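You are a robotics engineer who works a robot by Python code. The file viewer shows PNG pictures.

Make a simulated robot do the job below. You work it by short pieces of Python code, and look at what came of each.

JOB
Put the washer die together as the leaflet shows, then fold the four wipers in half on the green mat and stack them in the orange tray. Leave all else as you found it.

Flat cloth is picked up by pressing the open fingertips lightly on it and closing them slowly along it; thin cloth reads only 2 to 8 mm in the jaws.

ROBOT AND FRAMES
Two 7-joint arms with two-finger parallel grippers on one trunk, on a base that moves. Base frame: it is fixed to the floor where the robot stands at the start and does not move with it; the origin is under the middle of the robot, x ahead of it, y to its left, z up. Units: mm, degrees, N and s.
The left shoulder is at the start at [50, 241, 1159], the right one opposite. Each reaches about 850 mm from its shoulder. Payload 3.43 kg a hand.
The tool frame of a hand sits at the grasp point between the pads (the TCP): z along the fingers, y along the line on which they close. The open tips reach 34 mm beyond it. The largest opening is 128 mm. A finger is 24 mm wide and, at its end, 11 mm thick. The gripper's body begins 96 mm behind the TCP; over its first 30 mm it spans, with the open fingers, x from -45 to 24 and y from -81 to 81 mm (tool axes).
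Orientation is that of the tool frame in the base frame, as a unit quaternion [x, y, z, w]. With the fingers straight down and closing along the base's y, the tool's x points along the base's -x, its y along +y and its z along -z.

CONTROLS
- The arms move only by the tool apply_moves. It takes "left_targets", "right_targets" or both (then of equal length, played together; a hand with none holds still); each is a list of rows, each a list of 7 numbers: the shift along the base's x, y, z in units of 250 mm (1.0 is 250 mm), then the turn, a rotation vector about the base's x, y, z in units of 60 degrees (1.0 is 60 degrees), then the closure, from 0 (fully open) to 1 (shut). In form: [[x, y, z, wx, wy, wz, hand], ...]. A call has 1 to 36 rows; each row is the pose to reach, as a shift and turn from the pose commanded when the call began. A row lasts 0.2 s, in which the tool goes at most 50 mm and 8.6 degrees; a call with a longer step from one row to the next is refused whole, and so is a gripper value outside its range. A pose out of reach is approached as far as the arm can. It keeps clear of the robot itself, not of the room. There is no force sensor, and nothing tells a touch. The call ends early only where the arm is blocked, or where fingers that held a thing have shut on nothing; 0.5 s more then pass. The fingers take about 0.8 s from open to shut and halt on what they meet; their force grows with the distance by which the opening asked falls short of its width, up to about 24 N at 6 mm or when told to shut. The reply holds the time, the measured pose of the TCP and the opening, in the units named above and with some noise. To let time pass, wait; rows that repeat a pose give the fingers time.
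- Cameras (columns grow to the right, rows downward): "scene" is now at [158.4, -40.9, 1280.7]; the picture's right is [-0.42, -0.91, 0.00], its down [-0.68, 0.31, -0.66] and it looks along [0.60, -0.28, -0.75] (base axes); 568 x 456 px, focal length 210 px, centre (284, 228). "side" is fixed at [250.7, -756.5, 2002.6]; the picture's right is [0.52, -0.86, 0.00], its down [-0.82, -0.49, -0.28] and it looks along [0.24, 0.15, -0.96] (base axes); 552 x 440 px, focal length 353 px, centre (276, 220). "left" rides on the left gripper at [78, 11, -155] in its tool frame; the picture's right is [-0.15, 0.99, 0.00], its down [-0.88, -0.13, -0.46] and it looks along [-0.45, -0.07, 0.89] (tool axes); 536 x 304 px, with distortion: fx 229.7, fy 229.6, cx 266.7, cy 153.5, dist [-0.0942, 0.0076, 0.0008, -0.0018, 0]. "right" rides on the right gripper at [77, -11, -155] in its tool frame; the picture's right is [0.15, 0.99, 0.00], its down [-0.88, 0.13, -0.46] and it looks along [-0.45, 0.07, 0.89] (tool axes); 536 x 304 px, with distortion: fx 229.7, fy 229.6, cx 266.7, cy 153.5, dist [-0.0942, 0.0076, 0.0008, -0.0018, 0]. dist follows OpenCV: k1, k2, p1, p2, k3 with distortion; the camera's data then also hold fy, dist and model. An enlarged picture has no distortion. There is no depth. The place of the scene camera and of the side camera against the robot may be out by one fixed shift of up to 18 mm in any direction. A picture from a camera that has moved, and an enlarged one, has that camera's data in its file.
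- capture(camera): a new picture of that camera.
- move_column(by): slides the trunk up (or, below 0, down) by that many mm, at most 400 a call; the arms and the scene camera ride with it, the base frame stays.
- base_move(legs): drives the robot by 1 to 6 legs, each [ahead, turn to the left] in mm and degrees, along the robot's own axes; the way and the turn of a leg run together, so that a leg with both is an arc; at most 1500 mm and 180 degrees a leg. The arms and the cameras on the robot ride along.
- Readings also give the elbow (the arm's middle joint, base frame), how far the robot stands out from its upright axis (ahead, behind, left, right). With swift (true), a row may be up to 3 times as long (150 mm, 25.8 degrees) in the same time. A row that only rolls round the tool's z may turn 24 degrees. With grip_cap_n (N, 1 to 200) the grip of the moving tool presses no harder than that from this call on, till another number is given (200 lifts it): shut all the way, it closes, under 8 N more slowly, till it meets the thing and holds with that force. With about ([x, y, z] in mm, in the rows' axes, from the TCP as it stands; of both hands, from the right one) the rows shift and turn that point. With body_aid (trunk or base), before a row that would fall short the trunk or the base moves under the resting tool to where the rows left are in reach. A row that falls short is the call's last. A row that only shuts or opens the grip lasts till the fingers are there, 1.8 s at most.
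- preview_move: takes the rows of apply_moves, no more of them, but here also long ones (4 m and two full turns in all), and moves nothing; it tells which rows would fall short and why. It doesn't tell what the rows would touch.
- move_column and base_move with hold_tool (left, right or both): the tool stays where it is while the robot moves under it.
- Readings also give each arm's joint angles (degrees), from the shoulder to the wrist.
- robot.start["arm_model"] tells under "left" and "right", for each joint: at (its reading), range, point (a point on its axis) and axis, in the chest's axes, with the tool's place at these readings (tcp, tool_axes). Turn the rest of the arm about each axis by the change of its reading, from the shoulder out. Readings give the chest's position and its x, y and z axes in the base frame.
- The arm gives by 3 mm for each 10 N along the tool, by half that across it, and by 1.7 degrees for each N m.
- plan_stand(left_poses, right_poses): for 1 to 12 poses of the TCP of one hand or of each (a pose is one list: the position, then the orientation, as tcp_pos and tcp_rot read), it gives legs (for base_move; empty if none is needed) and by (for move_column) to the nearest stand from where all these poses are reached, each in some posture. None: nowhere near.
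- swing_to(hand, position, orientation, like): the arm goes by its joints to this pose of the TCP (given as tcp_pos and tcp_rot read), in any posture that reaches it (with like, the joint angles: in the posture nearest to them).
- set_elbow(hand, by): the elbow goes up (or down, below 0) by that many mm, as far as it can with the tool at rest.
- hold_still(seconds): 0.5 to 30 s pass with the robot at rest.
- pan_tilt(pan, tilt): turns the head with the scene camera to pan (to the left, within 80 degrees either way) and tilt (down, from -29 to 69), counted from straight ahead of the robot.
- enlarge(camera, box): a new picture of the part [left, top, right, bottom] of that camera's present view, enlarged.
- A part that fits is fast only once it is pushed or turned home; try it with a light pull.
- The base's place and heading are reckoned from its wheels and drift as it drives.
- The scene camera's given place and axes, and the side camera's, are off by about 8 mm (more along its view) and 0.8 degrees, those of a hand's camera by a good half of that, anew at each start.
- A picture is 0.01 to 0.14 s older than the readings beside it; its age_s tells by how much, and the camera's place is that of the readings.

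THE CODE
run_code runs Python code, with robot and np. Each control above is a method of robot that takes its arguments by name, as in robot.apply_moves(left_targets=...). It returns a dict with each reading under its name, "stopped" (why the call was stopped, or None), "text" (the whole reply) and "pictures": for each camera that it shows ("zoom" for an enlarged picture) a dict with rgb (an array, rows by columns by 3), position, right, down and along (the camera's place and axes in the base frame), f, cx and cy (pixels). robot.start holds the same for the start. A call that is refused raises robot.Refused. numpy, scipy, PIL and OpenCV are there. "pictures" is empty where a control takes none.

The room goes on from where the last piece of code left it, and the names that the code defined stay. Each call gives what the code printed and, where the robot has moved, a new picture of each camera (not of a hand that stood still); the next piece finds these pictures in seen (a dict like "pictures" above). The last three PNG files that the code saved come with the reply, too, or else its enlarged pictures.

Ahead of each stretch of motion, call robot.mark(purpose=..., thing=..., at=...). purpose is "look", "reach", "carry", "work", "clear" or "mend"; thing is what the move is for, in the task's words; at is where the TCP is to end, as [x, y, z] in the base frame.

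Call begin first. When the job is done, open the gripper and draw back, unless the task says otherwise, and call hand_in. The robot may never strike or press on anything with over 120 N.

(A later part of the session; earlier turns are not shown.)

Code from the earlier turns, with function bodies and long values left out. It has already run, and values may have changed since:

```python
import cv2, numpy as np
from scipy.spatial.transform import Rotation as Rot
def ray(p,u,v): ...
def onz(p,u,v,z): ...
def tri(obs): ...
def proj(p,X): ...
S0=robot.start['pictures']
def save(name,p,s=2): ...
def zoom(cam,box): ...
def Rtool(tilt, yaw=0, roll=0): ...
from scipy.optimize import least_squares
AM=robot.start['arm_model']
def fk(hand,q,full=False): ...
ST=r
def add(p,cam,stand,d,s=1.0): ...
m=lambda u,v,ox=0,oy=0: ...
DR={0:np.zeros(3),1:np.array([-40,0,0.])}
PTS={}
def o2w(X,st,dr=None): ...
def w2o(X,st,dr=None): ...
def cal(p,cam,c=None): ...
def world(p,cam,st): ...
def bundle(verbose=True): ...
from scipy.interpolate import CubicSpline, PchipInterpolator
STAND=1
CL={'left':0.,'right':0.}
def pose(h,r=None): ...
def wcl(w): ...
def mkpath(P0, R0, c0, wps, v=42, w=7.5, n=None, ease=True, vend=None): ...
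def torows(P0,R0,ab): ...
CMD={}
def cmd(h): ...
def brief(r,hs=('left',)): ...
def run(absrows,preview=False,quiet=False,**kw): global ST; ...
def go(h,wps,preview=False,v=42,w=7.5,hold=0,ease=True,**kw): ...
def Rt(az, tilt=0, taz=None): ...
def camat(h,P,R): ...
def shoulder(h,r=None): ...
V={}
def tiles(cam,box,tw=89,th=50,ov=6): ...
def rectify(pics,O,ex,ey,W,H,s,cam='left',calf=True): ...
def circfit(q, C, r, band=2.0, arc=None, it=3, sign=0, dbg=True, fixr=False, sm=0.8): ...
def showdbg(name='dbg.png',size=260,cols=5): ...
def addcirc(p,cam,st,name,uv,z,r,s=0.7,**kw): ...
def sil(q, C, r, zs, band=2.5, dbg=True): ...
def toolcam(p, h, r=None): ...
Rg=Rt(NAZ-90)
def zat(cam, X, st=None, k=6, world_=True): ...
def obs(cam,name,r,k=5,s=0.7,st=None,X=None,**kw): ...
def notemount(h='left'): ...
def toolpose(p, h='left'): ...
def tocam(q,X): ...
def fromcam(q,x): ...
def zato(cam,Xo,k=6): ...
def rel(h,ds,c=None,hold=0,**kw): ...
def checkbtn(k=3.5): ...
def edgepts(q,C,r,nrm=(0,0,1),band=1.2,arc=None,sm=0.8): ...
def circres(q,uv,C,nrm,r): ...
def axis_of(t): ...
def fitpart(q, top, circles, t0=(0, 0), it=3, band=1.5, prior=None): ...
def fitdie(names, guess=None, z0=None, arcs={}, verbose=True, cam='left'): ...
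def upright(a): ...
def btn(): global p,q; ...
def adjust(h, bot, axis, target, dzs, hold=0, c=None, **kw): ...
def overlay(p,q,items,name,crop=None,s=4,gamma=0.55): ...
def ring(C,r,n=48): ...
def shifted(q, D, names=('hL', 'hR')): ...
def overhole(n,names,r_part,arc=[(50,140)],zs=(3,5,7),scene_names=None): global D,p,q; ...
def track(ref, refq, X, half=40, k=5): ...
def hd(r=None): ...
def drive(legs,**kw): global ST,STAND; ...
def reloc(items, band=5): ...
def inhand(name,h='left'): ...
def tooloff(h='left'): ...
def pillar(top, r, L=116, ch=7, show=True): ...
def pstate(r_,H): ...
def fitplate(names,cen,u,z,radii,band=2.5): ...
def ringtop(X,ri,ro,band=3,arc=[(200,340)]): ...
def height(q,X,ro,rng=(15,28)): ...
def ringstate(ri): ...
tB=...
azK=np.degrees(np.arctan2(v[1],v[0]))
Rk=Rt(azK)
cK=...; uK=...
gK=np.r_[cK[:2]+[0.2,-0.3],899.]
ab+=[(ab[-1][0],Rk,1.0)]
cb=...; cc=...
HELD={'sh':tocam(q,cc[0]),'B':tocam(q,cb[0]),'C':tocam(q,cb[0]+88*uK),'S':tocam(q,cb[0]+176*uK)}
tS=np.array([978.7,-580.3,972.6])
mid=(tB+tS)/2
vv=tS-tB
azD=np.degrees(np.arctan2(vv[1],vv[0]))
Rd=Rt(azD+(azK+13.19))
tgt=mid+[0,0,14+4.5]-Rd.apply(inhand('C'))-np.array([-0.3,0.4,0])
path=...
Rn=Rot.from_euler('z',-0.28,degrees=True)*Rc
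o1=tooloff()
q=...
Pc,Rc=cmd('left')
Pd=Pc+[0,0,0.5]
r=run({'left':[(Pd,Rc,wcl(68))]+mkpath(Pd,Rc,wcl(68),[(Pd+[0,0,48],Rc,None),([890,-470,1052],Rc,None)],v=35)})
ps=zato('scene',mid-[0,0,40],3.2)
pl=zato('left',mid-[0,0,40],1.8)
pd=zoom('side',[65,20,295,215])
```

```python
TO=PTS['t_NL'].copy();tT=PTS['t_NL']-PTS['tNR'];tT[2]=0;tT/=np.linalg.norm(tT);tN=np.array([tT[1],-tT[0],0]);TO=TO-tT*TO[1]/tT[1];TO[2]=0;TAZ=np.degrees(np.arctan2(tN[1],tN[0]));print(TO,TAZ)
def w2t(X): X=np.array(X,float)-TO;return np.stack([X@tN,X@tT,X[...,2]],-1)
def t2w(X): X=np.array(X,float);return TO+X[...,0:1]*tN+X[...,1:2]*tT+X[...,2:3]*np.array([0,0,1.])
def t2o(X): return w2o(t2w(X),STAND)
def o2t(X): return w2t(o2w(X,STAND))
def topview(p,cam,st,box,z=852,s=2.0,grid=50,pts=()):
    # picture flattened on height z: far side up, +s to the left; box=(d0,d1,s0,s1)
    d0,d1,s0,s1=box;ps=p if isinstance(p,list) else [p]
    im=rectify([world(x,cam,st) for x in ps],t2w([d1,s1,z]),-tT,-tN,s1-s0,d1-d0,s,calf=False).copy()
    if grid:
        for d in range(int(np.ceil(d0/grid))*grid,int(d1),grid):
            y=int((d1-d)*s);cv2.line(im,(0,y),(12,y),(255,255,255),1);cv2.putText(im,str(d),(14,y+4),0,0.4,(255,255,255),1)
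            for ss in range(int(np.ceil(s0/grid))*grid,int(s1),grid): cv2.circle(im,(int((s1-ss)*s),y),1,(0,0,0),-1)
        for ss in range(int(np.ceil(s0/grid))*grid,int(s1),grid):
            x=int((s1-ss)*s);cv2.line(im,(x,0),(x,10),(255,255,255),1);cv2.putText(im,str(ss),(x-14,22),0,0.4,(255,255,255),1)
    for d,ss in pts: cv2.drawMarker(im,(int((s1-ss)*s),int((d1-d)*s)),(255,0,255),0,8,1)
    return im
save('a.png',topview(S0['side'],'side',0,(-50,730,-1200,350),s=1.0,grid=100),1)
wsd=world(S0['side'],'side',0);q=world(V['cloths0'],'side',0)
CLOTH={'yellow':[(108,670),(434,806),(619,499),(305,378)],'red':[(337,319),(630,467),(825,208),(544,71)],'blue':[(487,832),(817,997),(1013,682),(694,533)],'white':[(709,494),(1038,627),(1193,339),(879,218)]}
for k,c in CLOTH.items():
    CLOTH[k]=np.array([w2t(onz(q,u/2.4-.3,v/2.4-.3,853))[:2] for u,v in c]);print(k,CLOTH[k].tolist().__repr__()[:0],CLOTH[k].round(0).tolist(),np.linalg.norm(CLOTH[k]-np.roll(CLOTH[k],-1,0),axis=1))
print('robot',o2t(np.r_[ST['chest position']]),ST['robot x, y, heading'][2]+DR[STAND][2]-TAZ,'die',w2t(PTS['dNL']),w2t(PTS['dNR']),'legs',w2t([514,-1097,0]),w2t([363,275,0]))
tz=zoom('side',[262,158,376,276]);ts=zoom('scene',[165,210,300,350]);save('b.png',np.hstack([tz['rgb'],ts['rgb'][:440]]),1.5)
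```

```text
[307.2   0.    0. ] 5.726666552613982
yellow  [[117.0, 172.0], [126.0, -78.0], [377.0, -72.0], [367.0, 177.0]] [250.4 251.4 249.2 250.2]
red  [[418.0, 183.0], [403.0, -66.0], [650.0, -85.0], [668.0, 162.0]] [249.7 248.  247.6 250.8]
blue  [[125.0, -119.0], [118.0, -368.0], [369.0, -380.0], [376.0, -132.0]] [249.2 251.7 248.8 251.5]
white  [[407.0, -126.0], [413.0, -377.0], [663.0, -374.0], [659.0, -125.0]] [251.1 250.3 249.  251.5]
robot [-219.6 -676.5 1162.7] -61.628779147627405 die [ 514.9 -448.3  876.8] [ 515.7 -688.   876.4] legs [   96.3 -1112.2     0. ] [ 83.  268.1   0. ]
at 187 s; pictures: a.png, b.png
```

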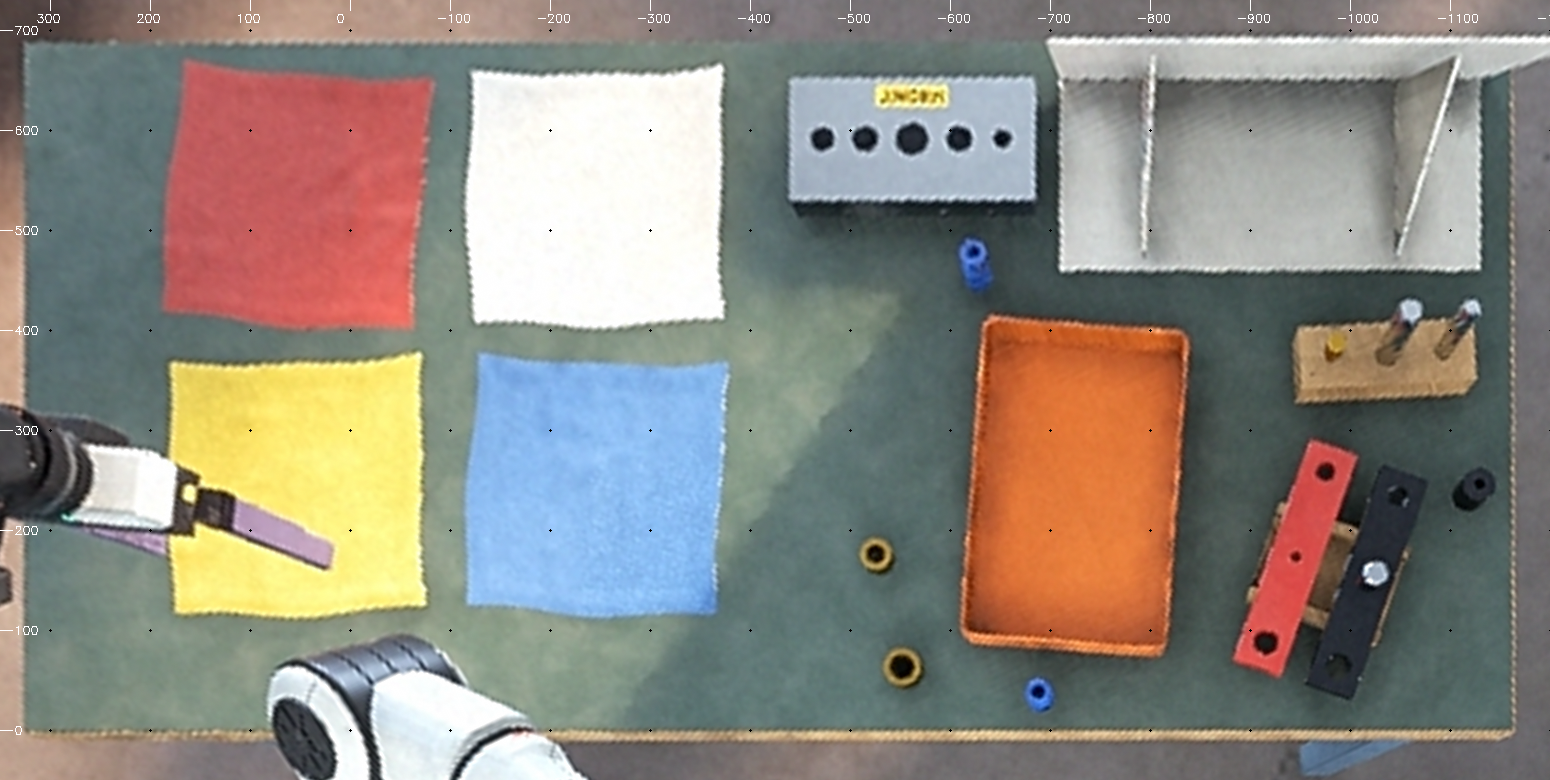

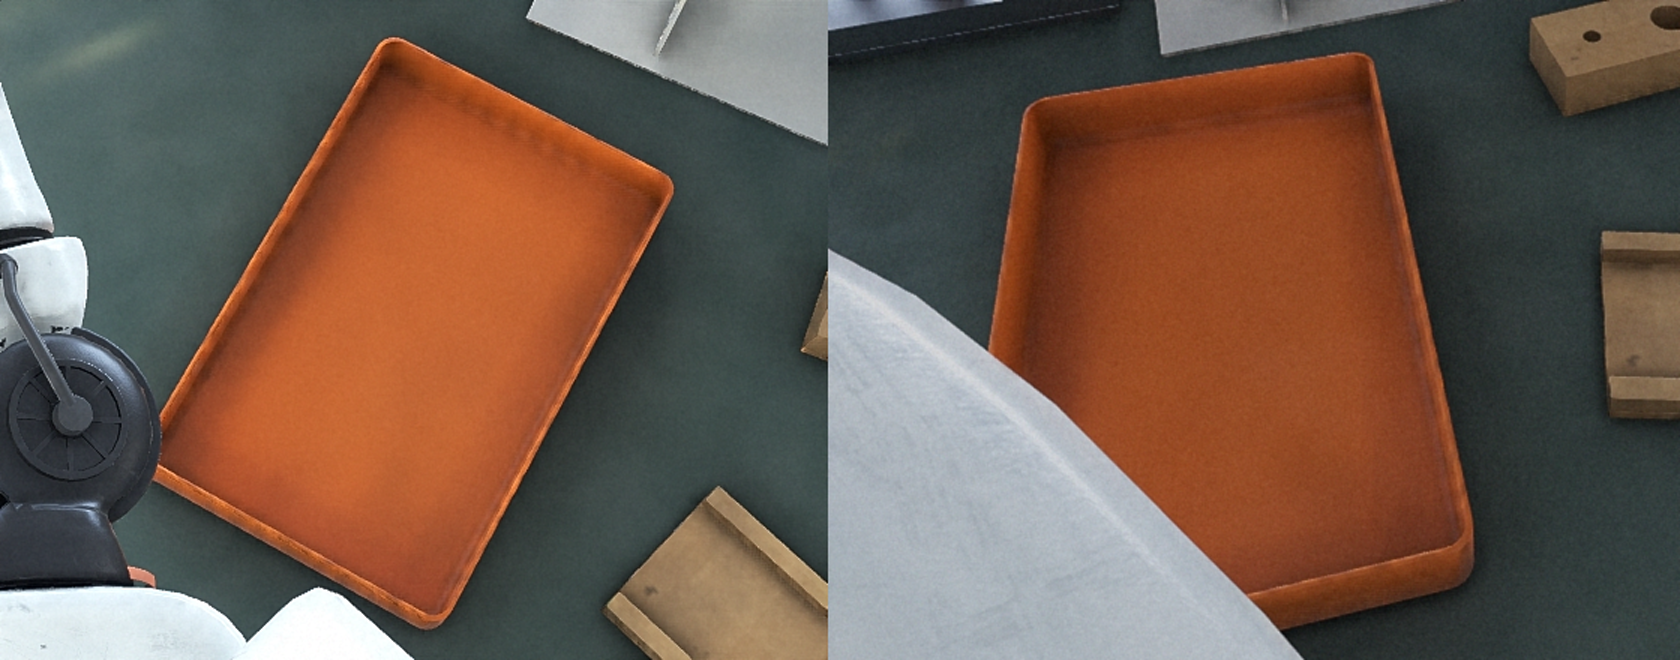

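```python
qz=world(tz,'side',0);qs=world(ts,'scene',STAND)
print(tri([(qz,388/1.5,38/1.5),(qs,(1033-828)/1.5,101/1.5)]),tri([(qz,672/1.5,180/1.5),(qs,(1366-828)/1.5,54/1.5)]),tri([(qz,440/1.5,628/1.5),(qs,(1472-828)/1.5,535/1.5)]))
save('a.png',np.hstack([topview(tz,'side',0,(50,430,-850,-590),z=890,s=2.5),topview(ts,'scene',STAND,(50,430,-850,-590),z=890,s=2.5)]),1)
def r2o(P,R):
    c=np.array(ST['chest position']);A=Rot.from_matrix(np.array(ST['chest axes']).T);hh=np.degrees(np.arctan2(ST['chest axes'][0][1],ST['chest axes'][0][0]));A=Rot.from_euler('z',hh,degrees=True)
    return np.r_[c[:2],0]+A.apply(P),A*R
def t2r(P,az,C,h,tilt=0,taz=None):
    A=Rot.from_euler('z',-h,degrees=True);return A.apply(np.array(P,float)-np.r_[C,0]),A*Rt(az,tilt,taz)
C=(-220,-330)
seqs={'blue':[(8,(247,-153,1000),(243,-347,1000),0),(8,(247,-153,884),(243,-347,884),0),(8,(135,-153,890),(131,-347,890),0),(8,(200,-153,1060),(200,-347,1060),0)],
'yellow':[(25,(243,147,1000),(250,-47,1000),0),(25,(243,147,884),(250,-47,884),0),(25,(135,147,890),(140,-47,890),0)],
'tray':[(-55,(300,-560,1060),(130,-650,1060),-60),(-55,(335,-660,1060),(140,-645,1060),-94.5),(-55,(328,-775,895),(134,-760,895),-94.5)]}
for k,sq in seqs.items():
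    Lr=[];Rr_=[]
    if k=='tray': sq=[seqs['blue'][-1]]+sq
    for h,Lp,Rp_,a in sq:
        Lr.append((*r2o(*t2r(Lp,a-90,C,h)),0.5));Rr_.append((*r2o(*t2r(Rp_,a+90,C,h)),0.5))
    print(k);run({'left':Lr,'right':Rr_},preview=True)
print(ST['right_joint angles'],ST['left_joint angles'])
```

```text
(array([ 760.6, -600.2,  890.1]), [0.6, 0.6]) (array([ 769.1, -792.2,  886.7]), [0.5, 0.5]) (array([ 456.5, -801.9,  908.4]), [0.8, 0.8])
blue
4 rows: right hand would fall short: row 1, 2, 3, 4 (row 1: the arm would meet the robot's body; short by 296.0 mm and 39.0 degrees; another posture of the arm reaches the last pose; with body_aid the robot looks for a place from which the rows are in reach)
yellow
3 rows: right hand would fall short: row 1, 2, 3 (row 1: the arm would meet the robot's body; short by 460.0 mm and 39.0 degrees; another posture of the arm reaches the last pose; with body_aid the robot looks for a place from which the rows are in reach)
tray
4 rows: left hand would fall short: row 4 (row 4: joint 4 at its end (1 is at the shoulder); short by 36.0 mm and 0.0 degrees; no clear posture reaches the last pose from here; it does with the base 100.0 mm ahead and 0.0 to the left; it does with the tool turned by [-23.0, -19.0, 0.0] degrees about the base axes; with body_aid the robot looks for a place from which the rows are in reach)
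right hand would fall short: row 1, 2, 3, 4 (row 1: the arm would meet the robot's body; short by 352.0 mm and 49.0 degrees; another posture of the arm reaches the last pose; with body_aid the robot looks for a place from which the rows are in reach)
[124.1, 14.4, 65.9, 92.9, 55.8, 100.8, 62.5] [69.9, 109.3, -55.4, 77.4, 93.1, -106.5, -57.8]
at 187 s; pictures: scene, side, a.png
```

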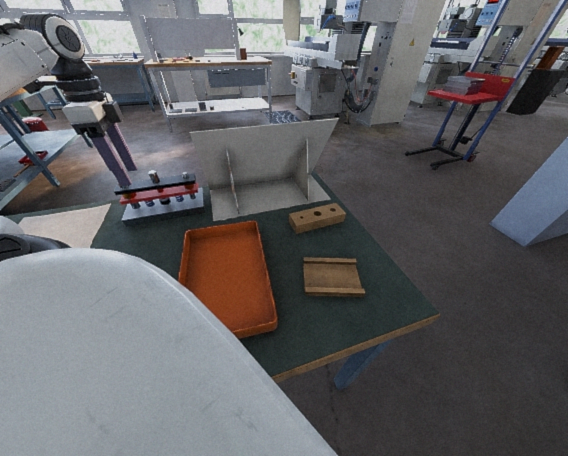

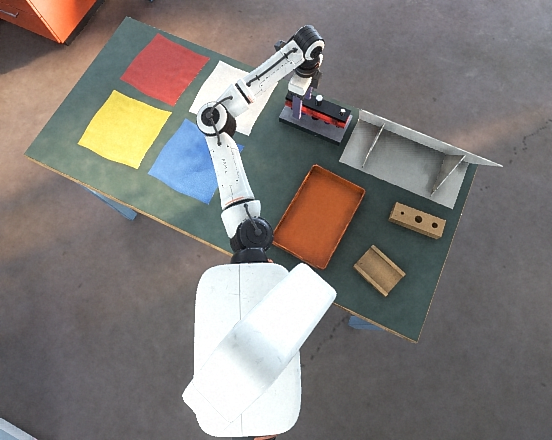

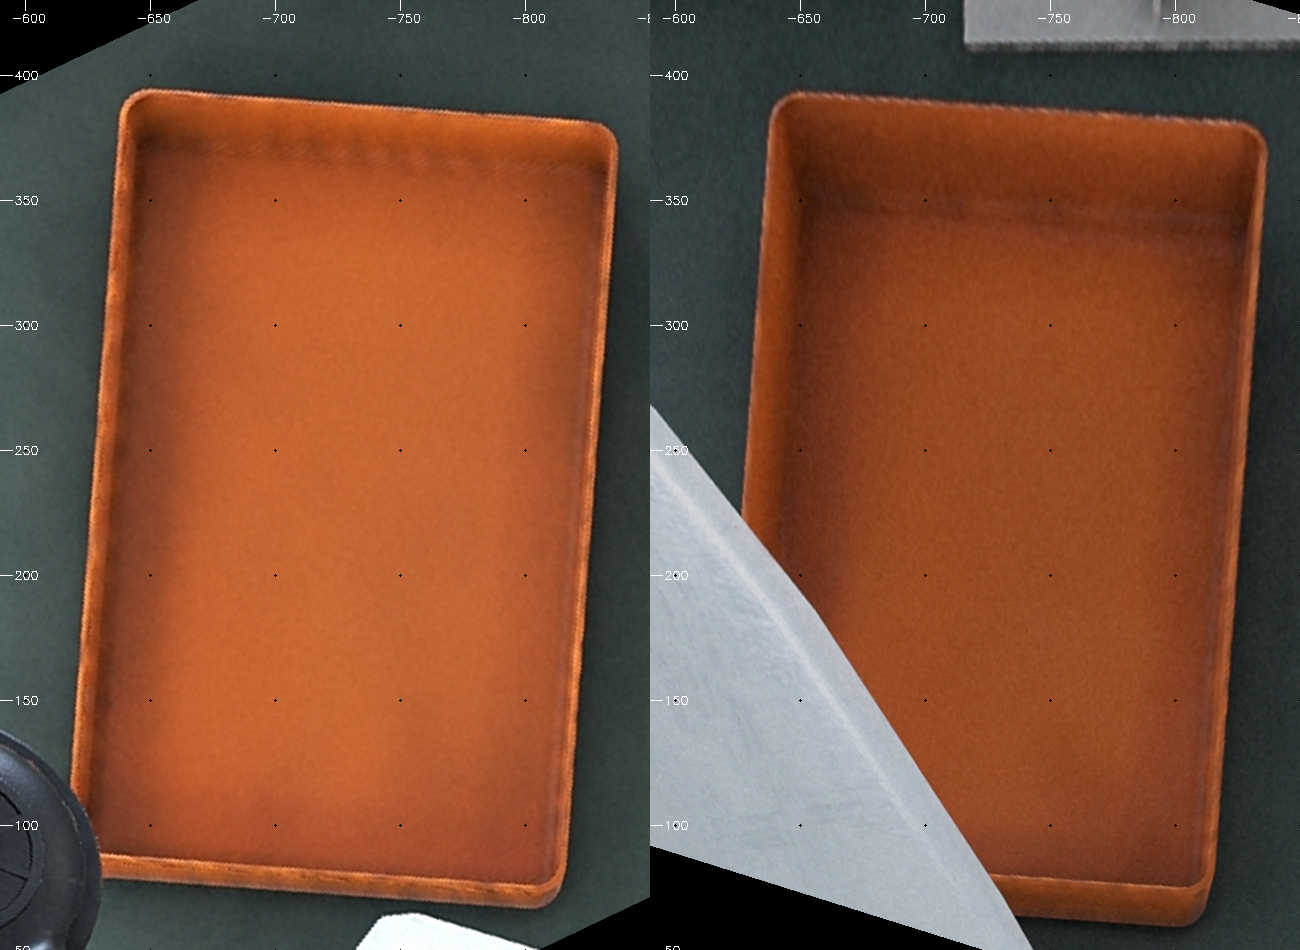

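```python
def ik(hand,P,R,q0,elbow=None):
    # P in the robot frame (z from the floor); optional wish for the elbow's height
    lo,hi=np.array(AM[hand]['range']).T;Pc=np.array(P,float)-[0,0,1160]
    def f(q):
        p,T,pts=fk(hand,q,True);e=Rot.from_matrix(T@R.as_matrix().T).as_rotvec()
        return np.r_[p-Pc,e*300,(pts[3][2]+1160-elbow)*0.05 if elbow is not None else 0,(q-q0)*0.002]
    s=least_squares(f,np.clip(q0,lo+1,hi-1),bounds=(lo,hi));p,T,pts=fk(hand,s.x,True)
    return s.x,float(np.linalg.norm(f(s.x)[:6])),pts[3]+[0,0,1160]
C=(-220,-390)
seq=[(10,(247,-155,1000),(243,-345,1000),0),(10,(247,-155,884),(243,-345,884),0),(10,(135,-155,890),(131,-345,890),0),(10,(200,-155,1040),(200,-345,1040),0),
(-58,(335,-670,1040),(145,-657,1040),-94),(-58,(326,-780,895),(136,-767,895),-94)]
for hand,i,da,q0 in [('left',1,-90,np.array([75,45,-70,90,85,-95,-30.])),('right',2,90,np.array([75,45,70,90,85,95,30.])),('right',2,90,np.array([75,45,70,90,-85,-95,30.]))]:
    print(hand)
    for sq in seq:
        P,R=t2r(sq[i],sq[3]+da,C,sq[0]);q0,e,el=ik(hand,P,R,q0,1140);print('  ',P,q0,round(e,1),el)
P,R=t2r(seq[0][2],90,C,10)
for nm,wp in {'out-front':[((400,-520,1060),Rt(20)),((480,-300,1010),Rt(55))],'low':[((250,-620,950),Rt(0)),((480,-400,950),Rt(40))]}.items():
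    print(nm);run({'right':[(*r2o(np.array(p,float),R_),0.5) for p,R_ in wp]+[(*r2o(P,R),0.5)]},preview=True)
```

```text
left
   [ 500.7  150.3 1000. ] [  84.3   29.4  -67.9   88.2   84.2 -109.1  -43.2] 0.0 [ 328.6  377.4 1140. ]
   [500.7 150.3 884. ] [ 85.9  32.5 -91.3  89.5  86.5 -86.4 -42.9] 0.0 [ 321.5  390.9 1140. ]
   [390.4 169.8 890. ] [ 85.1  45.7 -90.9 117.8  84.9 -87.7 -27.8] 0.0 [ 280.   449.1 1140. ]
   [ 454.4  158.5 1040. ] [  85.8   33.1  -62.9   98.4   90.  -115.   -35.5] 0.0 [ 319.5  395.4 1149.2]
   [ 531.6  322.3 1040. ] [  85.7   43.8  -60.5   77.1   80.3 -115.   -95.7] 0.0 [ 285.8  443.4 1152.2]
   [620.1 256.4 895. ] [  85.8   25.8  -86.8   49.3   86.3  -88.5 -102.5] 0.0 [ 337.3  357.9 1140. ]
right
   [ 463.8  -36.1 1000. ] [ 99.4 -23.  147.    2.   39.2 109.9 122.7] 116.7 [ 338.4 -130.  1190.7]
   [463.8 -36.1 884. ] [ 85.2 -23.  147.    2.   33.9  97.5 122.1] 119.0 [ 337.1 -130.  1118.9]
   [353.5 -16.6 890. ] [ 83.2 -23.  147.    2.   38.6 104.1 122.6] 204.4 [ 335.6 -130.  1109.1]
   [ 421.4  -28.6 1040. ] [104.2 -23.  147.    2.   43.1 115.  123.8] 143.6 [ 334.9 -130.  1214.7]
   [ 419.8  168.  1040. ] [103.9 -23.  147.    2.   59.1 108.8 153.8] 201.7 [ 335.2 -130.  1213. ]
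   [508.4 102.1 895. ] [ 86.8 -23.  147.    2.   44.8  90.5 147.5] 119.7 [ 338.2 -130.  1126.8]
right
   [ 463.8  -36.1 1000. ] [137.2 -23.  147.  132.  -83.2 -65.1 172. ] 275.8 [ 259.  -130.  1361.1]
   [463.8 -36.1 884. ] [118.1 -23.  147.  120.9 -74.  -64.4 172. ] 255.0 [ 313.3 -130.  1281.6]
   [353.5 -16.6 890. ] [126.4 -23.  147.  139.  -81.3 -67.2 172. ] 251.2 [ 293.  -130.  1318.4]
   [ 421.4  -28.6 1040. ] [147.1 -23.  147.  141.6 -88.7 -65.1 172. ] 280.0 [ 221.4 -130.  1394. ]
   [ 419.8  168.  1040. ] [130.3 -23.  147.  144.  -74.9 -84.9 172. ] 451.5 [ 281.8 -130.  1334.4]
   [508.4 102.1 895. ] [112.9 -23.  147.  127.1 -60.1 -78.2 172. ] 405.7 [ 323.2 -130.  1257.3]
out-front
3 rows: right hand would fall short: row 2, 3 (row 2: the arm would meet the robot's body; short by 31.0 mm and 5.0 degrees; another posture of the arm reaches the last pose; with body_aid the robot looks for a place from which the rows are in reach)
low
3 rows: right hand would fall short: row 3 (row 3: the arm would meet the robot's body; short by 299.0 mm and 33.0 degrees; another posture of the arm reaches the last pose; with body_aid the robot looks for a place from which the rows are in reach)
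at 187 s; pictures: scene, side
```

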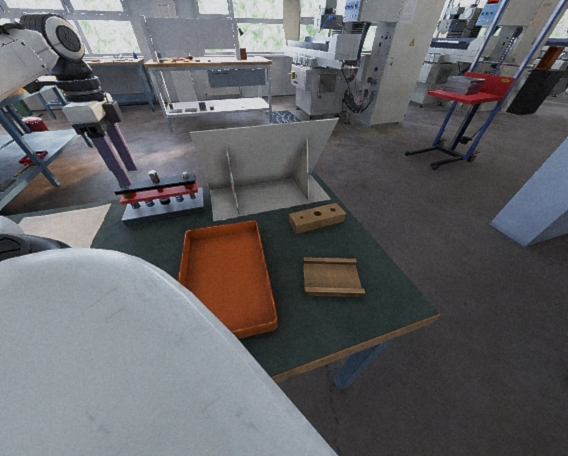

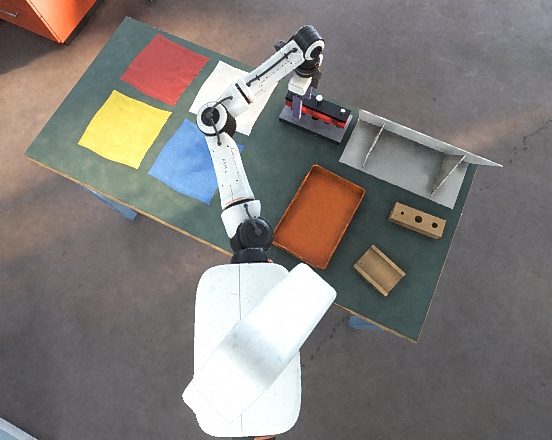

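```python
cands=[]
for q0 in (np.array([85,30,-70,90,85,-100,-40.]),np.array([85,30,-70,90,-95,100,140.])):
    print('right')
    for j,sq in enumerate(seq):
        P,R=t2r(sq[2],sq[3]+90,C,sq[0]);q0,e,el=ik('right',P,R,q0,1160);print('  ',P,q0,round(e,1),el)
        if j==0: cands.append(q0)
qn=np.array(ST['right_joint angles'])
for qc in cands:
    print('swing')
    for f in np.linspace(0,1,9):
        p,T,pts=fk('right',qn+(qc-qn)*f,True);print('  ',p+[0,0,1160],T[:,2],'elbow',pts[3]+[0,0,1160])
```

```text
right
   [ 463.8  -36.1 1000. ] [  89.    15.5  -74.9   87.6   88.4 -104.8   -8.3] 0.0 [ 353.9 -305.3 1160. ]
   [463.8 -36.1 884. ] [ 90.5  16.9 -97.8  88.9  90.6 -82.3  -8.1] 0.0 [ 352.3 -312.3 1160. ]
   [353.5 -16.6 890. ] [ 90.4  17.5 -96.8 110.9  88.  -83.6  13.5] 0.0 [ 351.6 -315.2 1160. ]
   [ 421.4  -28.6 1040. ] [  88.5   13.9  -66.9   94.5   90.3 -112.7    0.3] 0.0 [ 355.4 -297.9 1160. ]
   [ 419.8  168.  1040. ] [  93.4  -23.   -67.7   53.2   79.6 -108.5   21.1] 0.2 [ 327.2 -103.  1183.9]
   [508.4 102.1 895. ] [ 90.5 -13.5 -98.3  48.   96.1 -84.1   7.1] 0.0 [ 346.8 -149.6 1160. ]
right
   [ 463.8  -36.1 1000. ] [ 89.   15.5 -74.9  87.6 -91.6 104.8 171.7] 0.0 [ 353.9 -305.5 1160. ]
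   [463.8 -36.1 884. ] [ 90.5  16.9 -97.9  88.9 -89.4  82.3 171.9] 0.0 [ 352.3 -312.5 1160. ]
   [353.5 -16.6 890. ] [ 133.4   -6.7 -139.5  110.8  -44.    36.2  172. ] 0.6 [ 283.1 -192.  1359.4]
   [ 421.4  -28.6 1040. ] [ 120.4   15.9 -106.1   94.3  -61.    81.9  172. ] 1.1 [ 314.3 -307.5 1309. ]
   [ 419.8  168.  1040. ] [ 138.8  -23.  -136.4   65.6   -9.9   67.2  172. ] 46.5 [ 245.4 -107.3 1361. ]
   [508.4 102.1 895. ] [ 110.2  -23.  -143.3   49.   -28.3   64.8  172. ] 11.5 [ 318.8 -109.  1242.1]
swing
   [ 169.4 -602.1 1162.6] [ 0.  0. -1.] elbow [ 290.2 -335.9 1332.5]
   [  78.3 -691.  1295.2] [-0.3 -0.6 -0.7] elbow [ 300.7 -333.4 1318.4]
   [  33.7 -668.6 1510.2] [-0.6 -0.8 -0.1] elbow [ 311.3 -329.6 1302.7]
   [  79.8 -514.6 1708.8] [-0.6 -0.5  0.6] elbow [ 321.8 -324.8 1284.9]
   [ 211.  -276.7 1785.4] [-0.2  0.1  1. ] elbow [ 331.7 -319.6 1264.6]
   [ 370.8  -47.6 1689.2] [0.2 0.7 0.7] elbow [ 340.5 -314.5 1241.7]
   [ 486.3   83.4 1456.2] [0.4 0.9 0. ] elbow [ 347.6 -310.2 1216.3]
   [ 513.6   77.3 1189.7] [ 0.3  0.6 -0.7] elbow [ 352.2 -307.  1188.8]
   [ 463.8  -36.1 1000. ] [-0. -0. -1.] elbow [ 353.9 -305.3 1160. ]
swing
   [ 169.4 -602.1 1162.6] [ 0.  0. -1.] elbow [ 290.2 -335.9 1332.5]
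   [  64.6 -558.9 1252.2] [-0.4 -0.  -0.9] elbow [ 300.7 -333.5 1318.4]
   [  14.1 -461.6 1353.9] [-0.7  0.1 -0.7] elbow [ 311.3 -329.6 1302.7]
   [  28.7 -326.  1429.2] [-0.8  0.3 -0.5] elbow [ 321.8 -324.9 1284.9]
   [ 100.2 -181.2 1446.7] [-0.7  0.5 -0.5] elbow [ 331.7 -319.7 1264.6]
   [ 204.8  -60.7 1394.1] [-0.5  0.6 -0.6] elbow [ 340.5 -314.7 1241.7]
   [ 313.6    8.4 1281.9] [-0.3  0.6 -0.7] elbow [ 347.5 -310.3 1216.2]
   [ 403.4   14.4 1138.9] [-0.1  0.4 -0.9] elbow [ 352.1 -307.1 1188.8]
   [ 463.8  -36.1 1000. ] [-0. -0. -1.] elbow [ 353.9 -305.5 1160. ]
at 187 s; pictures: none, as the robot has not moved
```

```python
C=(-222,-410);H0=12
PL,RL=t2r((247,-155,1005),-90,C,H0);PR,RR=t2r((243,-345,1005),90,C,H0)
robot.mark(purpose='look',thing='wipers',at=[float(v) for v in ST['left_tcp_pos']])
ST=robot.pan_tilt(pan=0,tilt=48)
q_like,e,el=ik('right',PR,RR,cands[0],1165);print(q_like,e,el)
Po,Ro=r2o(PR,RR)
robot.mark(purpose='reach',thing='blue wiper',at=[float(v) for v in t2o([243,-345,884])])
try:
    ST=robot.swing_to(hand='right',position=[float(v) for v in Po],orientation=[float(v) for v in Ro.as_quat()],like=[float(v) for v in q_like]);CMD.pop('right',None);brief(ST,('right','left'))
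except robot.Refused as ex: print('refused',ex)
```

```text
[  90.    14.6  -75.2   85.7   88.8 -104.8   -7.1] 2.794556644808582e-06 [ 354.8 -300.8 1165. ]
refused it found no way there; nothing moved
at 188 s; pictures: scene, side
```

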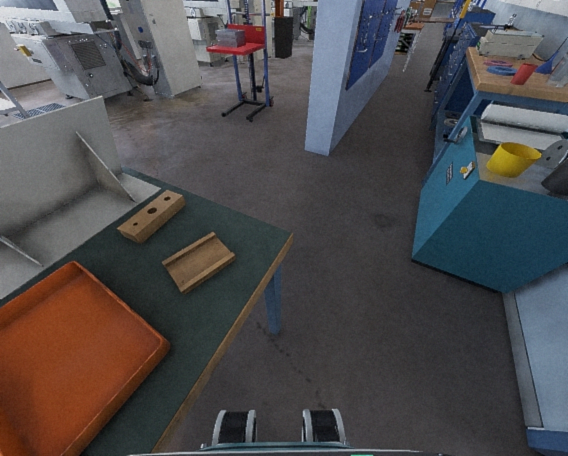

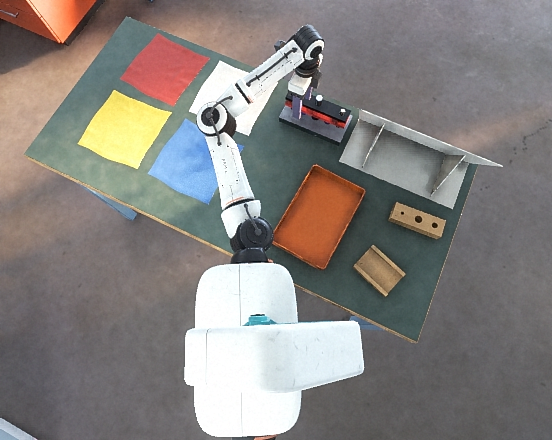

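```python
qn=np.array(ST['right_joint angles']);qt=q_like
def segcost(qa,qb,n=9):
    Ps=np.array([fk('right',qa+(qb-qa)*f)[0] for f in np.linspace(0,1,n)]);a,b=Ps[0],Ps[-1];u=b-a
    t=np.clip((Ps-a)@u/(u@u),0,1);dev=np.linalg.norm(Ps-a-t[:,None]*u,axis=1).max();sink=min(a[2],b[2])-Ps[:,2].min()
    return dev,sink,np.linalg.norm(np.diff(Ps,axis=0),axis=1).sum(),Ps
from scipy.optimize import minimize
def cost(qm):
    c=0
    for qa,qb in((qn,qm),(qm,qt)):
        dev,sink,L,Ps=segcost(qa,qb);c+=L+8*max(0,dev-130)+8*max(0,sink-20)+1.5*np.abs(qb-qa).max()
        c+=5*np.clip(-190-Ps[:,2],0,None).max()+3*np.clip(380-np.hypot(Ps[:,0],Ps[:,1]),0,None).max()
    lo,hi=np.array(AM['right']['range']).T
    return c+20*(np.clip(lo+12-qm,0,None).sum()+np.clip(qm-hi+12,0,None).sum())
best=min((minimize(cost,np.array(x,float),method='Nelder-Mead',options={'maxfev':900}) for x in ([35,15,0,70,72,0,28],[60,25,-5,30,72,-10,28],[50,30,-20,40,80,-30,20])),key=lambda s:s.fun)
qm=best.x;print(qm,best.fun)
for qa,qb in((qn,qm),(qm,qt)):
    print([round(float(v)) for v in segcost(qa,qb)[:3]])
    for f in np.linspace(0,1,6):
        p,T,pts=fk('right',qa+(qb-qa)*f,True);print('  ',p+[0,0,1160],'table',o2t(r2o(p+[0,0,1160],Rg)[0]),T[:,2],'elbow',pts[3]+[0,0,1160])
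```

```text
[-34.9  14.   43.1 129.   69.2   3.1  26.7] 1953.7441858744075
[130, 0, 621]
   [ 169.4 -602.1 1162.6] table [ -670.6 -1109.8  1162.6] [ 0.  0. -1.] elbow [ 290.2 -335.9 1332.5]
   [ 100.7 -653.6 1147.2] table [ -748.5 -1073.5  1147.2] [-0.6 -0.3 -0.7] elbow [ 345.3 -334.9 1181.4]
   [  82.2 -680.5 1211.8] table [ -780.9 -1069.9  1211.8] [-0.8 -0.5 -0.1] elbow [ 313.2 -333.7 1023.6]
   [ 164.1 -672.4 1267.6] table [ -735.1 -1138.3  1267.6] [-0.5 -0.6  0.6] elbow [ 203.1 -332.4  905.6]
   [ 296.2 -624.9 1218.9] table [ -630.9 -1232.3  1218.9] [ 0.3 -0.6  0.8] elbow [  47.2 -331.   862.7]
   [ 362.2 -541.4 1052.6] table [ -526.1 -1251.1  1052.6] [ 0.9 -0.4  0.3] elbow [-108.4 -329.5  907.8]
[130, 7, 907]
   [ 362.2 -541.4 1052.6] table [ -526.1 -1251.1  1052.6] [ 0.9 -0.4  0.3] elbow [-108.4 -329.5  907.8]
   [ 521.9 -354.6 1021.2] table [ -286.1 -1303.8  1021.2] [1.  0.1 0.2] elbow [  16.9 -323.4  862.3]
   [ 565.7 -108.4 1068.6] table [  -48.3 -1226.2  1068.6] [0.7 0.7 0.2] elbow [ 147.3 -316.1  874.7]
   [ 498.3   64.1 1072.6] table [   71.9 -1085.4  1072.6] [ 0.2  1.  -0.2] elbow [ 258.1 -309.1  939.7]
   [ 445.6   83.2 1014.1] table [   63.9 -1030.   1014.1] [-0.1  0.7 -0.7] elbow [ 330.8 -303.7 1042.8]
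   [ 468.4  -33.1 1005. ] table [  -27.9 -1104.9  1005. ] [-0. -0. -1.] elbow [ 354.8 -300.8 1165. ]
at 188 s; pictures: none, as the robot has not moved
```

```python
lo,hi=np.array(AM['right']['range']).T
def cost(x):
    qs=[qn]+list(x.reshape(-1,7))+[qt];c=0
    for qa,qb in zip(qs[:-1],qs[1:]):
        dev,sink,L,Ps=segcost(qa,qb,7);c+=0.6*L+8*max(0,dev-150)+8*max(0,sink-25)+1.2*np.abs(qb-qa).sum()+1.0*np.abs(qb-qa).max()
        c+=5*np.clip(-230-Ps[:,2],0,None).max()+3*np.clip(400-np.hypot(Ps[:,0],Ps[:,1]),0,None).max()
    X=x.reshape(-1,7);return c+20*(np.clip(lo+8-X,0,None).sum()+np.clip(X-hi+8,0,None).sum())
import time;t0=time.time();rng=np.random.default_rng(0);sols=[]
for x in ([80,35,0,15,72,10,28],[60,20,10,25,70,30,30],[70,45,-20,20,75,-20,20],[45,20,0,45,70,0,30]):
    s=minimize(cost,np.array(x,float),method='Powell',options={'maxfev':700});sols.append(s);print(s.x,round(s.fun),round(time.time()-t0))
qm=min(sols,key=lambda s:s.fun).x
for qa,qb in((qn,qm),(qm,qt)):
    print([round(float(v)) for v in segcost(qa,qb)[:3]])
    for f in np.linspace(0,1,6):
        p,T,pts=fk('right',qa+(qb-qa)*f,True);print('  ',p+[0,0,1160],'table',o2t(r2o(p+[0,0,1160],Rg)[0]),T[:,2],'elbow',pts[3]+[0,0,1160])
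```

```text
[124.1 -14.1  82.5   7.3  -2.5  27.   -7.1] 3353 1
[108.7 -21.3  65.9   9.7 -23.6  55.1  -7.1] 3271 2
[127.2 -14.1  72.3  10.    4.9  17.9  -3.4] 3376 3
[ 42.  -15.  -10.9  80.5 -16.9  61.5  -6.4] 3538 3
[233, 0, 966]
   [ 169.4 -602.1 1162.6] table [ -670.6 -1109.8  1162.6] [ 0.  0. -1.] elbow [ 290.2 -335.9 1332.5]
   [ 198.2 -641.2 1251.4] table [ -691.5 -1153.7  1251.4] [-0.4 -0.3 -0.9] elbow [ 307.3 -298.5 1324.2]
   [ 286.8 -648.8 1373.5] table [ -656.4 -1235.3  1373.5] [-0.6 -0.7 -0.5] elbow [ 320.  -260.1 1312.3]
   [ 430.3 -580.6 1492.7] table [ -528.5 -1329.7  1492.7] [-0.4 -0.9  0.1] elbow [ 327.8 -221.4 1297.5]
   [ 586.1 -413.5 1564.5] table [ -307.7 -1388.2  1564.5] [-0.  -0.8  0.6] elbow [ 330.3 -183.  1280.6]
   [ 690.7 -164.3 1558.2] table [  -38.7 -1362.8  1558.2] [ 0.4 -0.4  0.8] elbow [ 327.3 -145.6 1262.2]
[179, 0, 964]
   [ 690.7 -164.3 1558.2] table [  -38.7 -1362.8  1558.2] [ 0.4 -0.4  0.8] elbow [ 327.3 -145.6 1262.2]
   [ 732.3 -237.4 1591.8] table [  -83.4 -1434.   1591.8] [ 0.6 -0.3  0.8] elbow [ 339.3 -177.5 1253.5]
   [ 725.2 -190.  1620. ] table [  -45.1 -1405.4  1620. ] [0.7 0.1 0.7] elbow [ 348.4 -207.1 1239.1]
   [ 698.1  -34.1 1533.7] table [   79.7 -1307.9  1533.7] [0.8 0.5 0.3] elbow [ 354.9 -236.2 1219. ]
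   [ 626.3   69.4 1272.9] table [  137.1 -1195.8  1272.9] [ 0.6  0.6 -0.5] elbow [ 357.7 -266.8 1193.7]
   [ 468.4  -33.1 1005. ] table [  -27.9 -1104.9  1005. ] [-0. -0. -1.] elbow [ 354.8 -300.8 1165. ]
at 188 s; pictures: none, as the robot has not moved
```

```python
def jpath(qs,n=200):
    qs=np.array(qs,float);T=np.linspace(0,1,len(qs));f=CubicSpline(T,qs,bc_type='natural');return f(np.linspace(0,1,n))
def rows_from_joints(hand,Q,c0,c1,v=44,w=7.8):
    F=[fk(hand,q) for q in Q];P=np.array([f[0] for f in F])+[0,0,ST['chest position'][2]];R=Rot.from_matrix(np.array([f[1] for f in F]))
    ds=np.maximum(np.linalg.norm(np.diff(P,axis=0),axis=1)/v,np.degrees((R[1:]*R[:-1].inv()).magnitude())/w);S=np.r_[0,np.cumsum(ds)];n=int(np.ceil(S[-1]+1.6))
    k=np.arange(n)+0.5;wt=np.minimum(1,np.minimum((k+0.3)/1.9,(n-k+0.1)/2.0));s=np.cumsum(wt)/wt.sum()*S[-1];idx=np.interp(s,S,np.arange(len(Q)))
    out=[]
    for j,i in enumerate(idx):
        q=np.array([np.interp(i,np.arange(len(Q)),Q[:,a]) for a in range(7)]);p,T=fk(hand,q);out.append((*r2o(p+[0,0,ST['chest position'][2]],Rot.from_matrix(T)),c0+(c1-c0)*(j+1)/n))
    return out,P
for qm in ([35,20,10,75,72,0,28],[50,25,0,45,72,0,28],[25,20,0,70,72,0,28],[60,30,0,25,72,0,28],[45,20,25,55,72,0,28]):
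    Q=jpath([qn,qm,qt]);ab,P=rows_from_joints('right',Q,0,wcl(56))
    print(qm,len(ab),'len',round(np.linalg.norm(np.diff(P,axis=0),axis=1).sum()),P[::40].round().tolist(),[ [round(float(v)) for v in segcost(a,b)[:2]] for a,b in((qn,np.array(qm)),(np.array(qm),qt))])
    sub=ab[1::2][:-1]+[ab[-1]] if len(ab)>32 else ab
    test=[(ab[-1][0],Rot.from_euler('z',a,degrees=True)*ab[-1][1],0.5) for a in(70,0,-70)]
    try: run({'right':sub+test},preview=True)
    except Exception as ex: print(ex)
```

```text
[35, 20, 10, 75, 72, 0, 28] 56 len 1666 [[169.0, -602.0, 1165.0], [225.0, -750.0, 1302.0], [594.0, -644.0, 1244.0], [749.0, -281.0, 1051.0], [603.0, 29.0, 1017.0]] [[307, 0], [237, 0]]
31 rows: right hand would fall short: row 31 (row 31: joint 3, 7 at its end (1 is at the shoulder); short by 2.0 mm and 40.0 degrees; another posture of the arm reaches the last pose; with body_aid the robot looks for a place from which the rows are in reach)
[50, 25, 0, 45, 72, 0, 28] 56 len 1796 [[169.0, -602.0, 1165.0], [306.0, -775.0, 1352.0], [699.0, -666.0, 1194.0], [807.0, -369.0, 966.0], [680.0, -55.0, 983.0]] [[366, 0], [236, 0]]
31 rows: right hand would fall short: row 31 (row 31: joint 3, 7 at its end (1 is at the shoulder); short by 2.0 mm and 40.0 degrees; another posture of the arm reaches the last pose; with body_aid the robot looks for a place from which the rows are in reach)
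[25, 20, 0, 70, 72, 0, 28] 58 len 1731 [[169.0, -602.0, 1165.0], [277.0, -738.0, 1317.0], [660.0, -581.0, 1113.0], [710.0, -223.0, 862.0], [573.0, 34.0, 915.0]] [[348, 0], [201, 0]]
32 rows: right hand would fall short: row 32 (row 32: joint 3, 7 at its end (1 is at the shoulder); short by 2.0 mm and 40.0 degrees; another posture of the arm reaches the last pose; with body_aid the robot looks for a place from which the rows are in reach)
[60, 30, 0, 25, 72, 0, 28] 57 len 1849 [[169.0, -602.0, 1165.0], [339.0, -801.0, 1356.0], [700.0, -733.0, 1153.0], [802.0, -503.0, 948.0], [729.0, -144.0, 994.0]] [[376, 0], [262, 0]]
31 rows: right hand would fall short: row 31 (row 31: joint 3, 7 at its end (1 is at the shoulder); short by 2.0 mm and 40.0 degrees; another posture of the arm reaches the last pose; with body_aid the robot looks for a place from which the rows are in reach)
[45, 20, 25, 55, 72, 0, 28] 56 len 1699 [[169.0, -602.0, 1165.0], [274.0, -793.0, 1239.0], [591.0, -759.0, 1149.0], [785.0, -438.0, 1048.0], [678.0, -39.0, 1074.0]] [[283, 0], [296, 0]]
31 rows: right hand would fall short: row 31 (row 31: joint 3, 7 at its end (1 is at the shoulder); short by 2.0 mm and 40.0 degrees; another posture of the arm reaches the last pose; with body_aid the robot looks for a place from which the rows are in reach)
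at 188 s; pictures: scene, side
```

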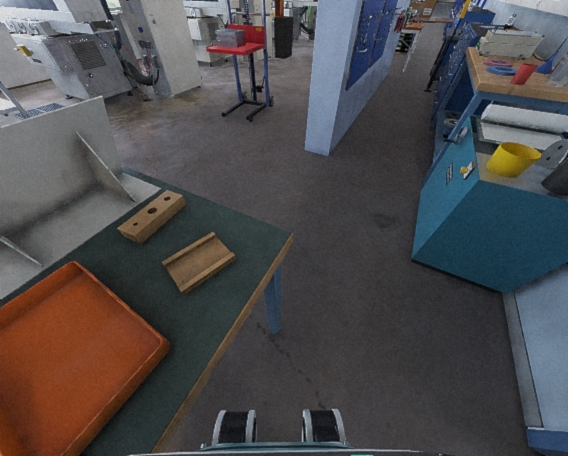

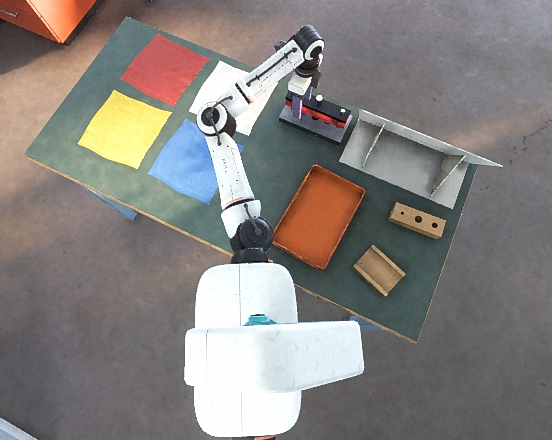

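```python
import itertools
res_=[]
for q1,q2,q3,q4,q5,q6 in itertools.product((-5,10,25,40),(10,25),(-10,15,40),(70,90,110),(30,70),(-20,5,30)):
    qm=np.array([q1,q2,q3,q4,q5,q6,28.]);a=segcost(qn,qm,6)
    if a[0]>190 or a[1]>40: continue
    b=segcost(qm,qt,6)
    if b[0]>190 or b[1]>40: continue
    res_.append((a[2]+b[2]+1.5*(np.abs(qm-qn).sum()+np.abs(qt-qm).sum()),qm,a[:3],b[:3]))
res_.sort(key=lambda x:x[0])
for x in res_[:8]: print(round(x[0]),x[1],np.array(x[2]),np.array(x[3]))
if res_:
  qm=res_[0][1]
  for qa,qb in((qn,qm),(qm,qt)):
    for f in np.linspace(0,1,6):
        p,T,pts=fk('right',qa+(qb-qa)*f,True);print('  ',p+[0,0,1160],'table',o2t(r2o(p+[0,0,1160],Rg)[0]),T[:,2],'elbow',pts[3]+[0,0,1160])
```

```text
at 188 s; pictures: none, as the robot has not moved
```

```python
def cost(qm):
    c=0
    for qa,qb in((qn,qm),(qm,qt)):
        dev,sink,L,Ps=segcost(qa,qb,7);c+=0.6*L+15*max(0,dev-178)+8*max(0,sink-25)+1.5*np.abs(qb-qa).sum()
        c+=5*np.clip(-190-Ps[:,2],0,None).max()+3*np.clip(400-np.hypot(Ps[:,0],Ps[:,1]),0,None).max()
    return c+20*(np.clip(lo+12-qm,0,None).sum()+np.clip(qm-hi+12,0,None).sum())
s=minimize(cost,np.array([-34.9,14,43.1,129,69.2,3.1,26.7]),method='Nelder-Mead',options={'maxfev':2500});qm=s.x;print(qm)
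okp=True
for qa,qb in((qn,qm),(qm,qt)):
    print([round(float(v)) for v in segcost(qa,qb)[:3]])
    for f in np.linspace(0,1,6):
        p,T,pts=fk('right',qa+(qb-qa)*f,True);tt=o2t(r2o(p+[0,0,1160],Rg)[0]);print('  ',p+[0,0,1160],'table',tt,T[:,2],'elbow',pts[3]+[0,0,1160]);okp&=tt[0]>-850 and (tt[2]>985 or tt[0]<-150)
print(okp)
```

```text
[-10.3  14.6  31.5 119.2  88.6   3.1  50.9]
[175, 0, 671]
   [ 169.4 -602.1 1162.6] table [ -670.6 -1109.8  1162.6] [ 0.  0. -1.] elbow [ 290.2 -335.9 1332.5]
   [ 120.  -670.  1166.7] table [ -753.8 -1098.3  1166.7] [-0.5 -0.4 -0.8] elbow [ 342.2 -335.1 1207.4]
   [ 125.7 -708.5 1236.1] table [ -785.  -1121.5  1236.1] [-0.7 -0.7 -0.2] elbow [ 333.  -334.1 1071.9]
   [ 224.9 -699.4 1291.2] table [ -730.2 -1204.6  1291.2] [-0.4 -0.8  0.4] elbow [ 264.1 -332.8  954.5]
   [ 371.4 -634.7 1247.4] table [ -604.  -1303.3  1247.4] [ 0.2 -0.7  0.7] elbow [ 149.6 -331.3  880. ]
   [ 461.2 -520.  1089.8] table [ -460.6 -1328.3  1089.8] [ 0.8 -0.4  0.5] elbow [  13.5 -329.7  864.5]
[181, 0, 899]
   [ 461.2 -520.  1089.8] table [ -460.6 -1328.3  1089.8] [ 0.8 -0.4  0.5] elbow [  13.5 -329.7  864.5]
   [ 580.5 -290.4 1128.1] table [ -201.9 -1325.2  1128.1] [0.9 0.2 0.5] elbow [ 120.  -323.   868.7]
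   [ 568.2  -56.5 1161.1] table [   -1.4 -1204.   1161.1] [0.5 0.8 0.3] elbow [ 216.5 -315.8  908.7]
   [ 489.8   84.3 1118.5] table [   85.7 -1068.4  1118.5] [ 0.1  1.  -0.2] elbow [ 292.2 -309.1  977.8]
   [ 447.    83.9 1032.5] table [   65.1 -1030.9  1032.5] [-0.1  0.7 -0.8] elbow [ 339.5 -303.9 1066.7]
   [ 468.4  -33.1 1005. ] table [  -27.9 -1104.9  1005. ] [-0. -0. -1.] elbow [ 354.8 -300.8 1165. ]
True
at 188 s; pictures: none, as the robot has not moved
```

```python
def swing(hand,q):
    global ST
    p,T=fk(hand,q);Po,Ro=r2o(p+[0,0,ST['chest position'][2]],Rot.from_matrix(T))
    ST=robot.swing_to(hand=hand,position=[float(v) for v in Po],orientation=[float(v) for v in Ro.as_quat()],like=[float(v) for v in q]);CMD.pop(hand,None);brief(ST,(hand,))
robot.mark(purpose='reach',thing='blue wiper',at=[float(v) for v in t2o([243,-345,884])])
try:
    swing('right',qm);swing('right',qt)
except robot.Refused as ex: print('refused',ex)
```

```text
refused it found no way there; nothing moved
at 188 s; pictures: scene, side
```

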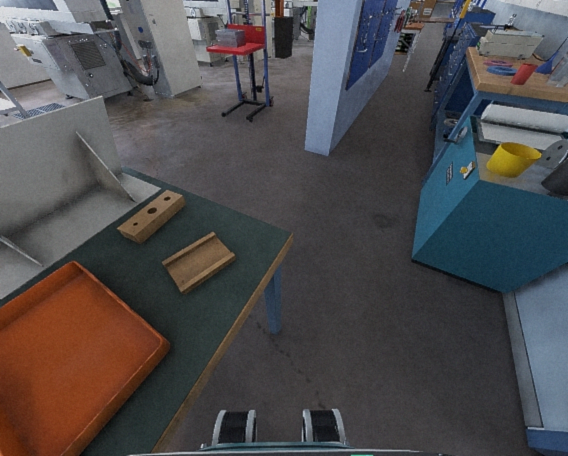

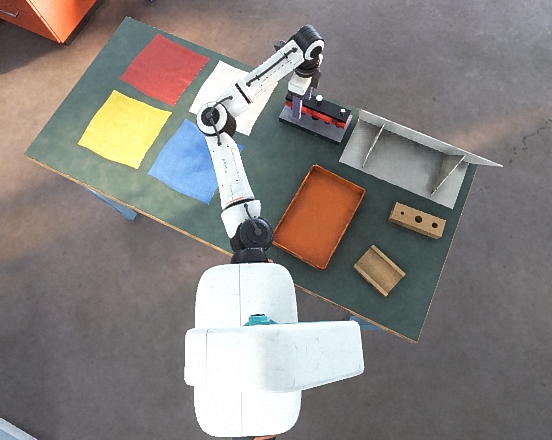

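```python
def pv(d):
    return robot.preview_move(**{h+'_targets':torows(*cmd(h),ab) for h,ab in d.items()})['text']
rng=np.random.default_rng(1);found=[];t0=time.time();msgs={}
for it in range(70):
    if time.time()-t0>150: break
    da=rng.choice([90,-90]);tilt=rng.uniform(25,80);taz=rng.uniform(-60,20);wa=rng.uniform(-45,-5);wr=rng.uniform(500,600);wz=rng.uniform(1050,1280)
    W=np.array([50+wr*np.cos(np.radians(wa)),-241+wr*np.sin(np.radians(wa)),wz])
    if np.linalg.norm(W-[50,-241,1160])>603: continue
    azf=da-H0;Rv=Rt(azf*rng.uniform(0.2,0.6),tilt,taz);Pv=W+Rv.apply([0,0,236])
    if Pv[2]<930: continue
    Pf,Rf=t2r((243,-345,1005),da,C,H0)
    wps=[(*r2o(Pv,Rv),0.3),(*r2o(Pf,Rf),wcl(56))];ab=mkpath(*cmd('right'),0,wps,v=46,w=8)
    if len(ab)>34: continue
    tests=[(ab[-1][0],Rot.from_euler('z',a,degrees=True)*ab[-1][1],0.5) for a in(55,-55)]
    t=pv({'right':ab+tests});msgs[t[:60]]=msgs.get(t[:60],0)+1
    if 'every row' in t: found.append((len(ab),da,round(tilt),round(taz),Pv.round(),wps))
found.sort(key=lambda x:x[0])
for f in found[:12]: print(f[:5])
print(len(found),round(time.time()-t0));print(msgs)
```

```text
0 12
{'right hand would fall short: row 23, 24, 25, 26, 27, 28, 29,': 9, 'right hand would fall short: row 16, 17, 18, 19, 20, 21, 22,': 4, 'right hand would fall short: row 24, 25, 26, 27, 28, 29, 30,': 3, 'right hand would fall short: row 18, 19, 20, 21, 22, 23, 24,': 4, 'right hand would fall short: row 21, 22, 23, 24, 25, 26, 27,': 4, 'right hand would fall short: row 13, 14, 15, 16, 17, 18, 19,': 4, 'right hand would fall short: row 17, 18, 19, 20, 21, 22, 23,': 3, 'right hand would fall short: row 22, 23, 24, 25, 26, 27, 28,': 4, 'right hand would fall short: row 14, 15, 16, 17, 18, 19, 20,': 5, 'right hand would fall short: row 20, 21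, 22, 23, 24, 25, 26,': 8, 'right hand would fall short: row 26, 27, 28, 29, 30, 31, 32,': 3, 'right hand would fall short: row 19, 20, 21, 22, 23, 24, 25,': 4, 'right hand would fall short: row 15, 16, 17, 18, 19, 20, 21,': 3, 'right hand would fall short: row 25, 26, 27, 28, 29, 30, 31,': 2}
at 188 s; pictures: scene, side
```

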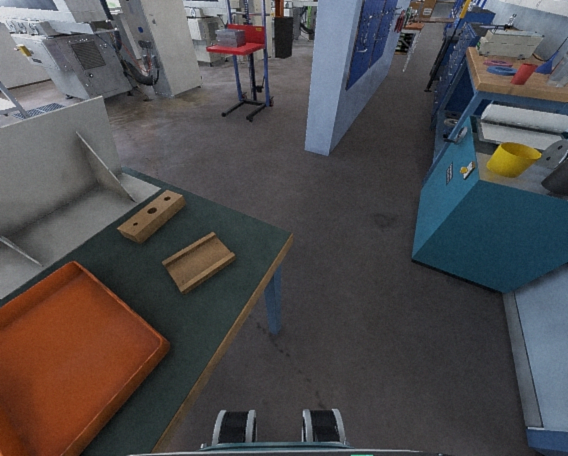

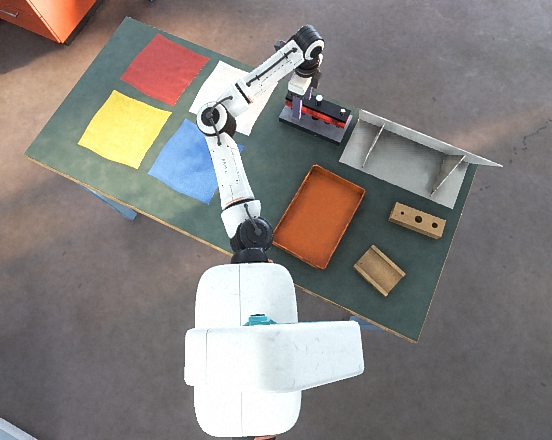

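```python
print(AM['right']['range'],AM['left']['range'])
print(DR,STAND,CL)
ps=robot.capture(camera='side')['pictures']['side'];pc=robot.capture(camera='scene')['pictures']['scene']
save('a.png',ps,2);save('b.png',pc,2)
```

```text
[[-66.0, 170.0], [-23.0, 147.0], [-147.0, 147.0], [2.0, 144.0], [-164.0, 164.0], [-115.0, 115.0], [-172.0, 172.0]] [[-66.0, 170.0], [-23.0, 147.0], [-147.0, 147.0], [2.0, 144.0], [-164.0, 164.0], [-115.0, 115.0], [-172.0, 172.0]]
{0: array([0., 0., 0.]), 1: array([-38.1,  -5. ,  -1.4]), 2: array([-33.3,  -2.2,  -1.4]), 3: array([-37.5,  -5. ,  -1. ]), 4: array([-34.3,  -3. ,  -1. ]), 5: array([-37.1,  -4.7,  -0.8]), 6: array([-33.8,  -2.5,  -0.8]), 7: array([-35.1,  -7.8,  -0.4])} 7 {'left': 0.46875, 'right': 0.0}
at 188 s; pictures: a.png, b.png
```

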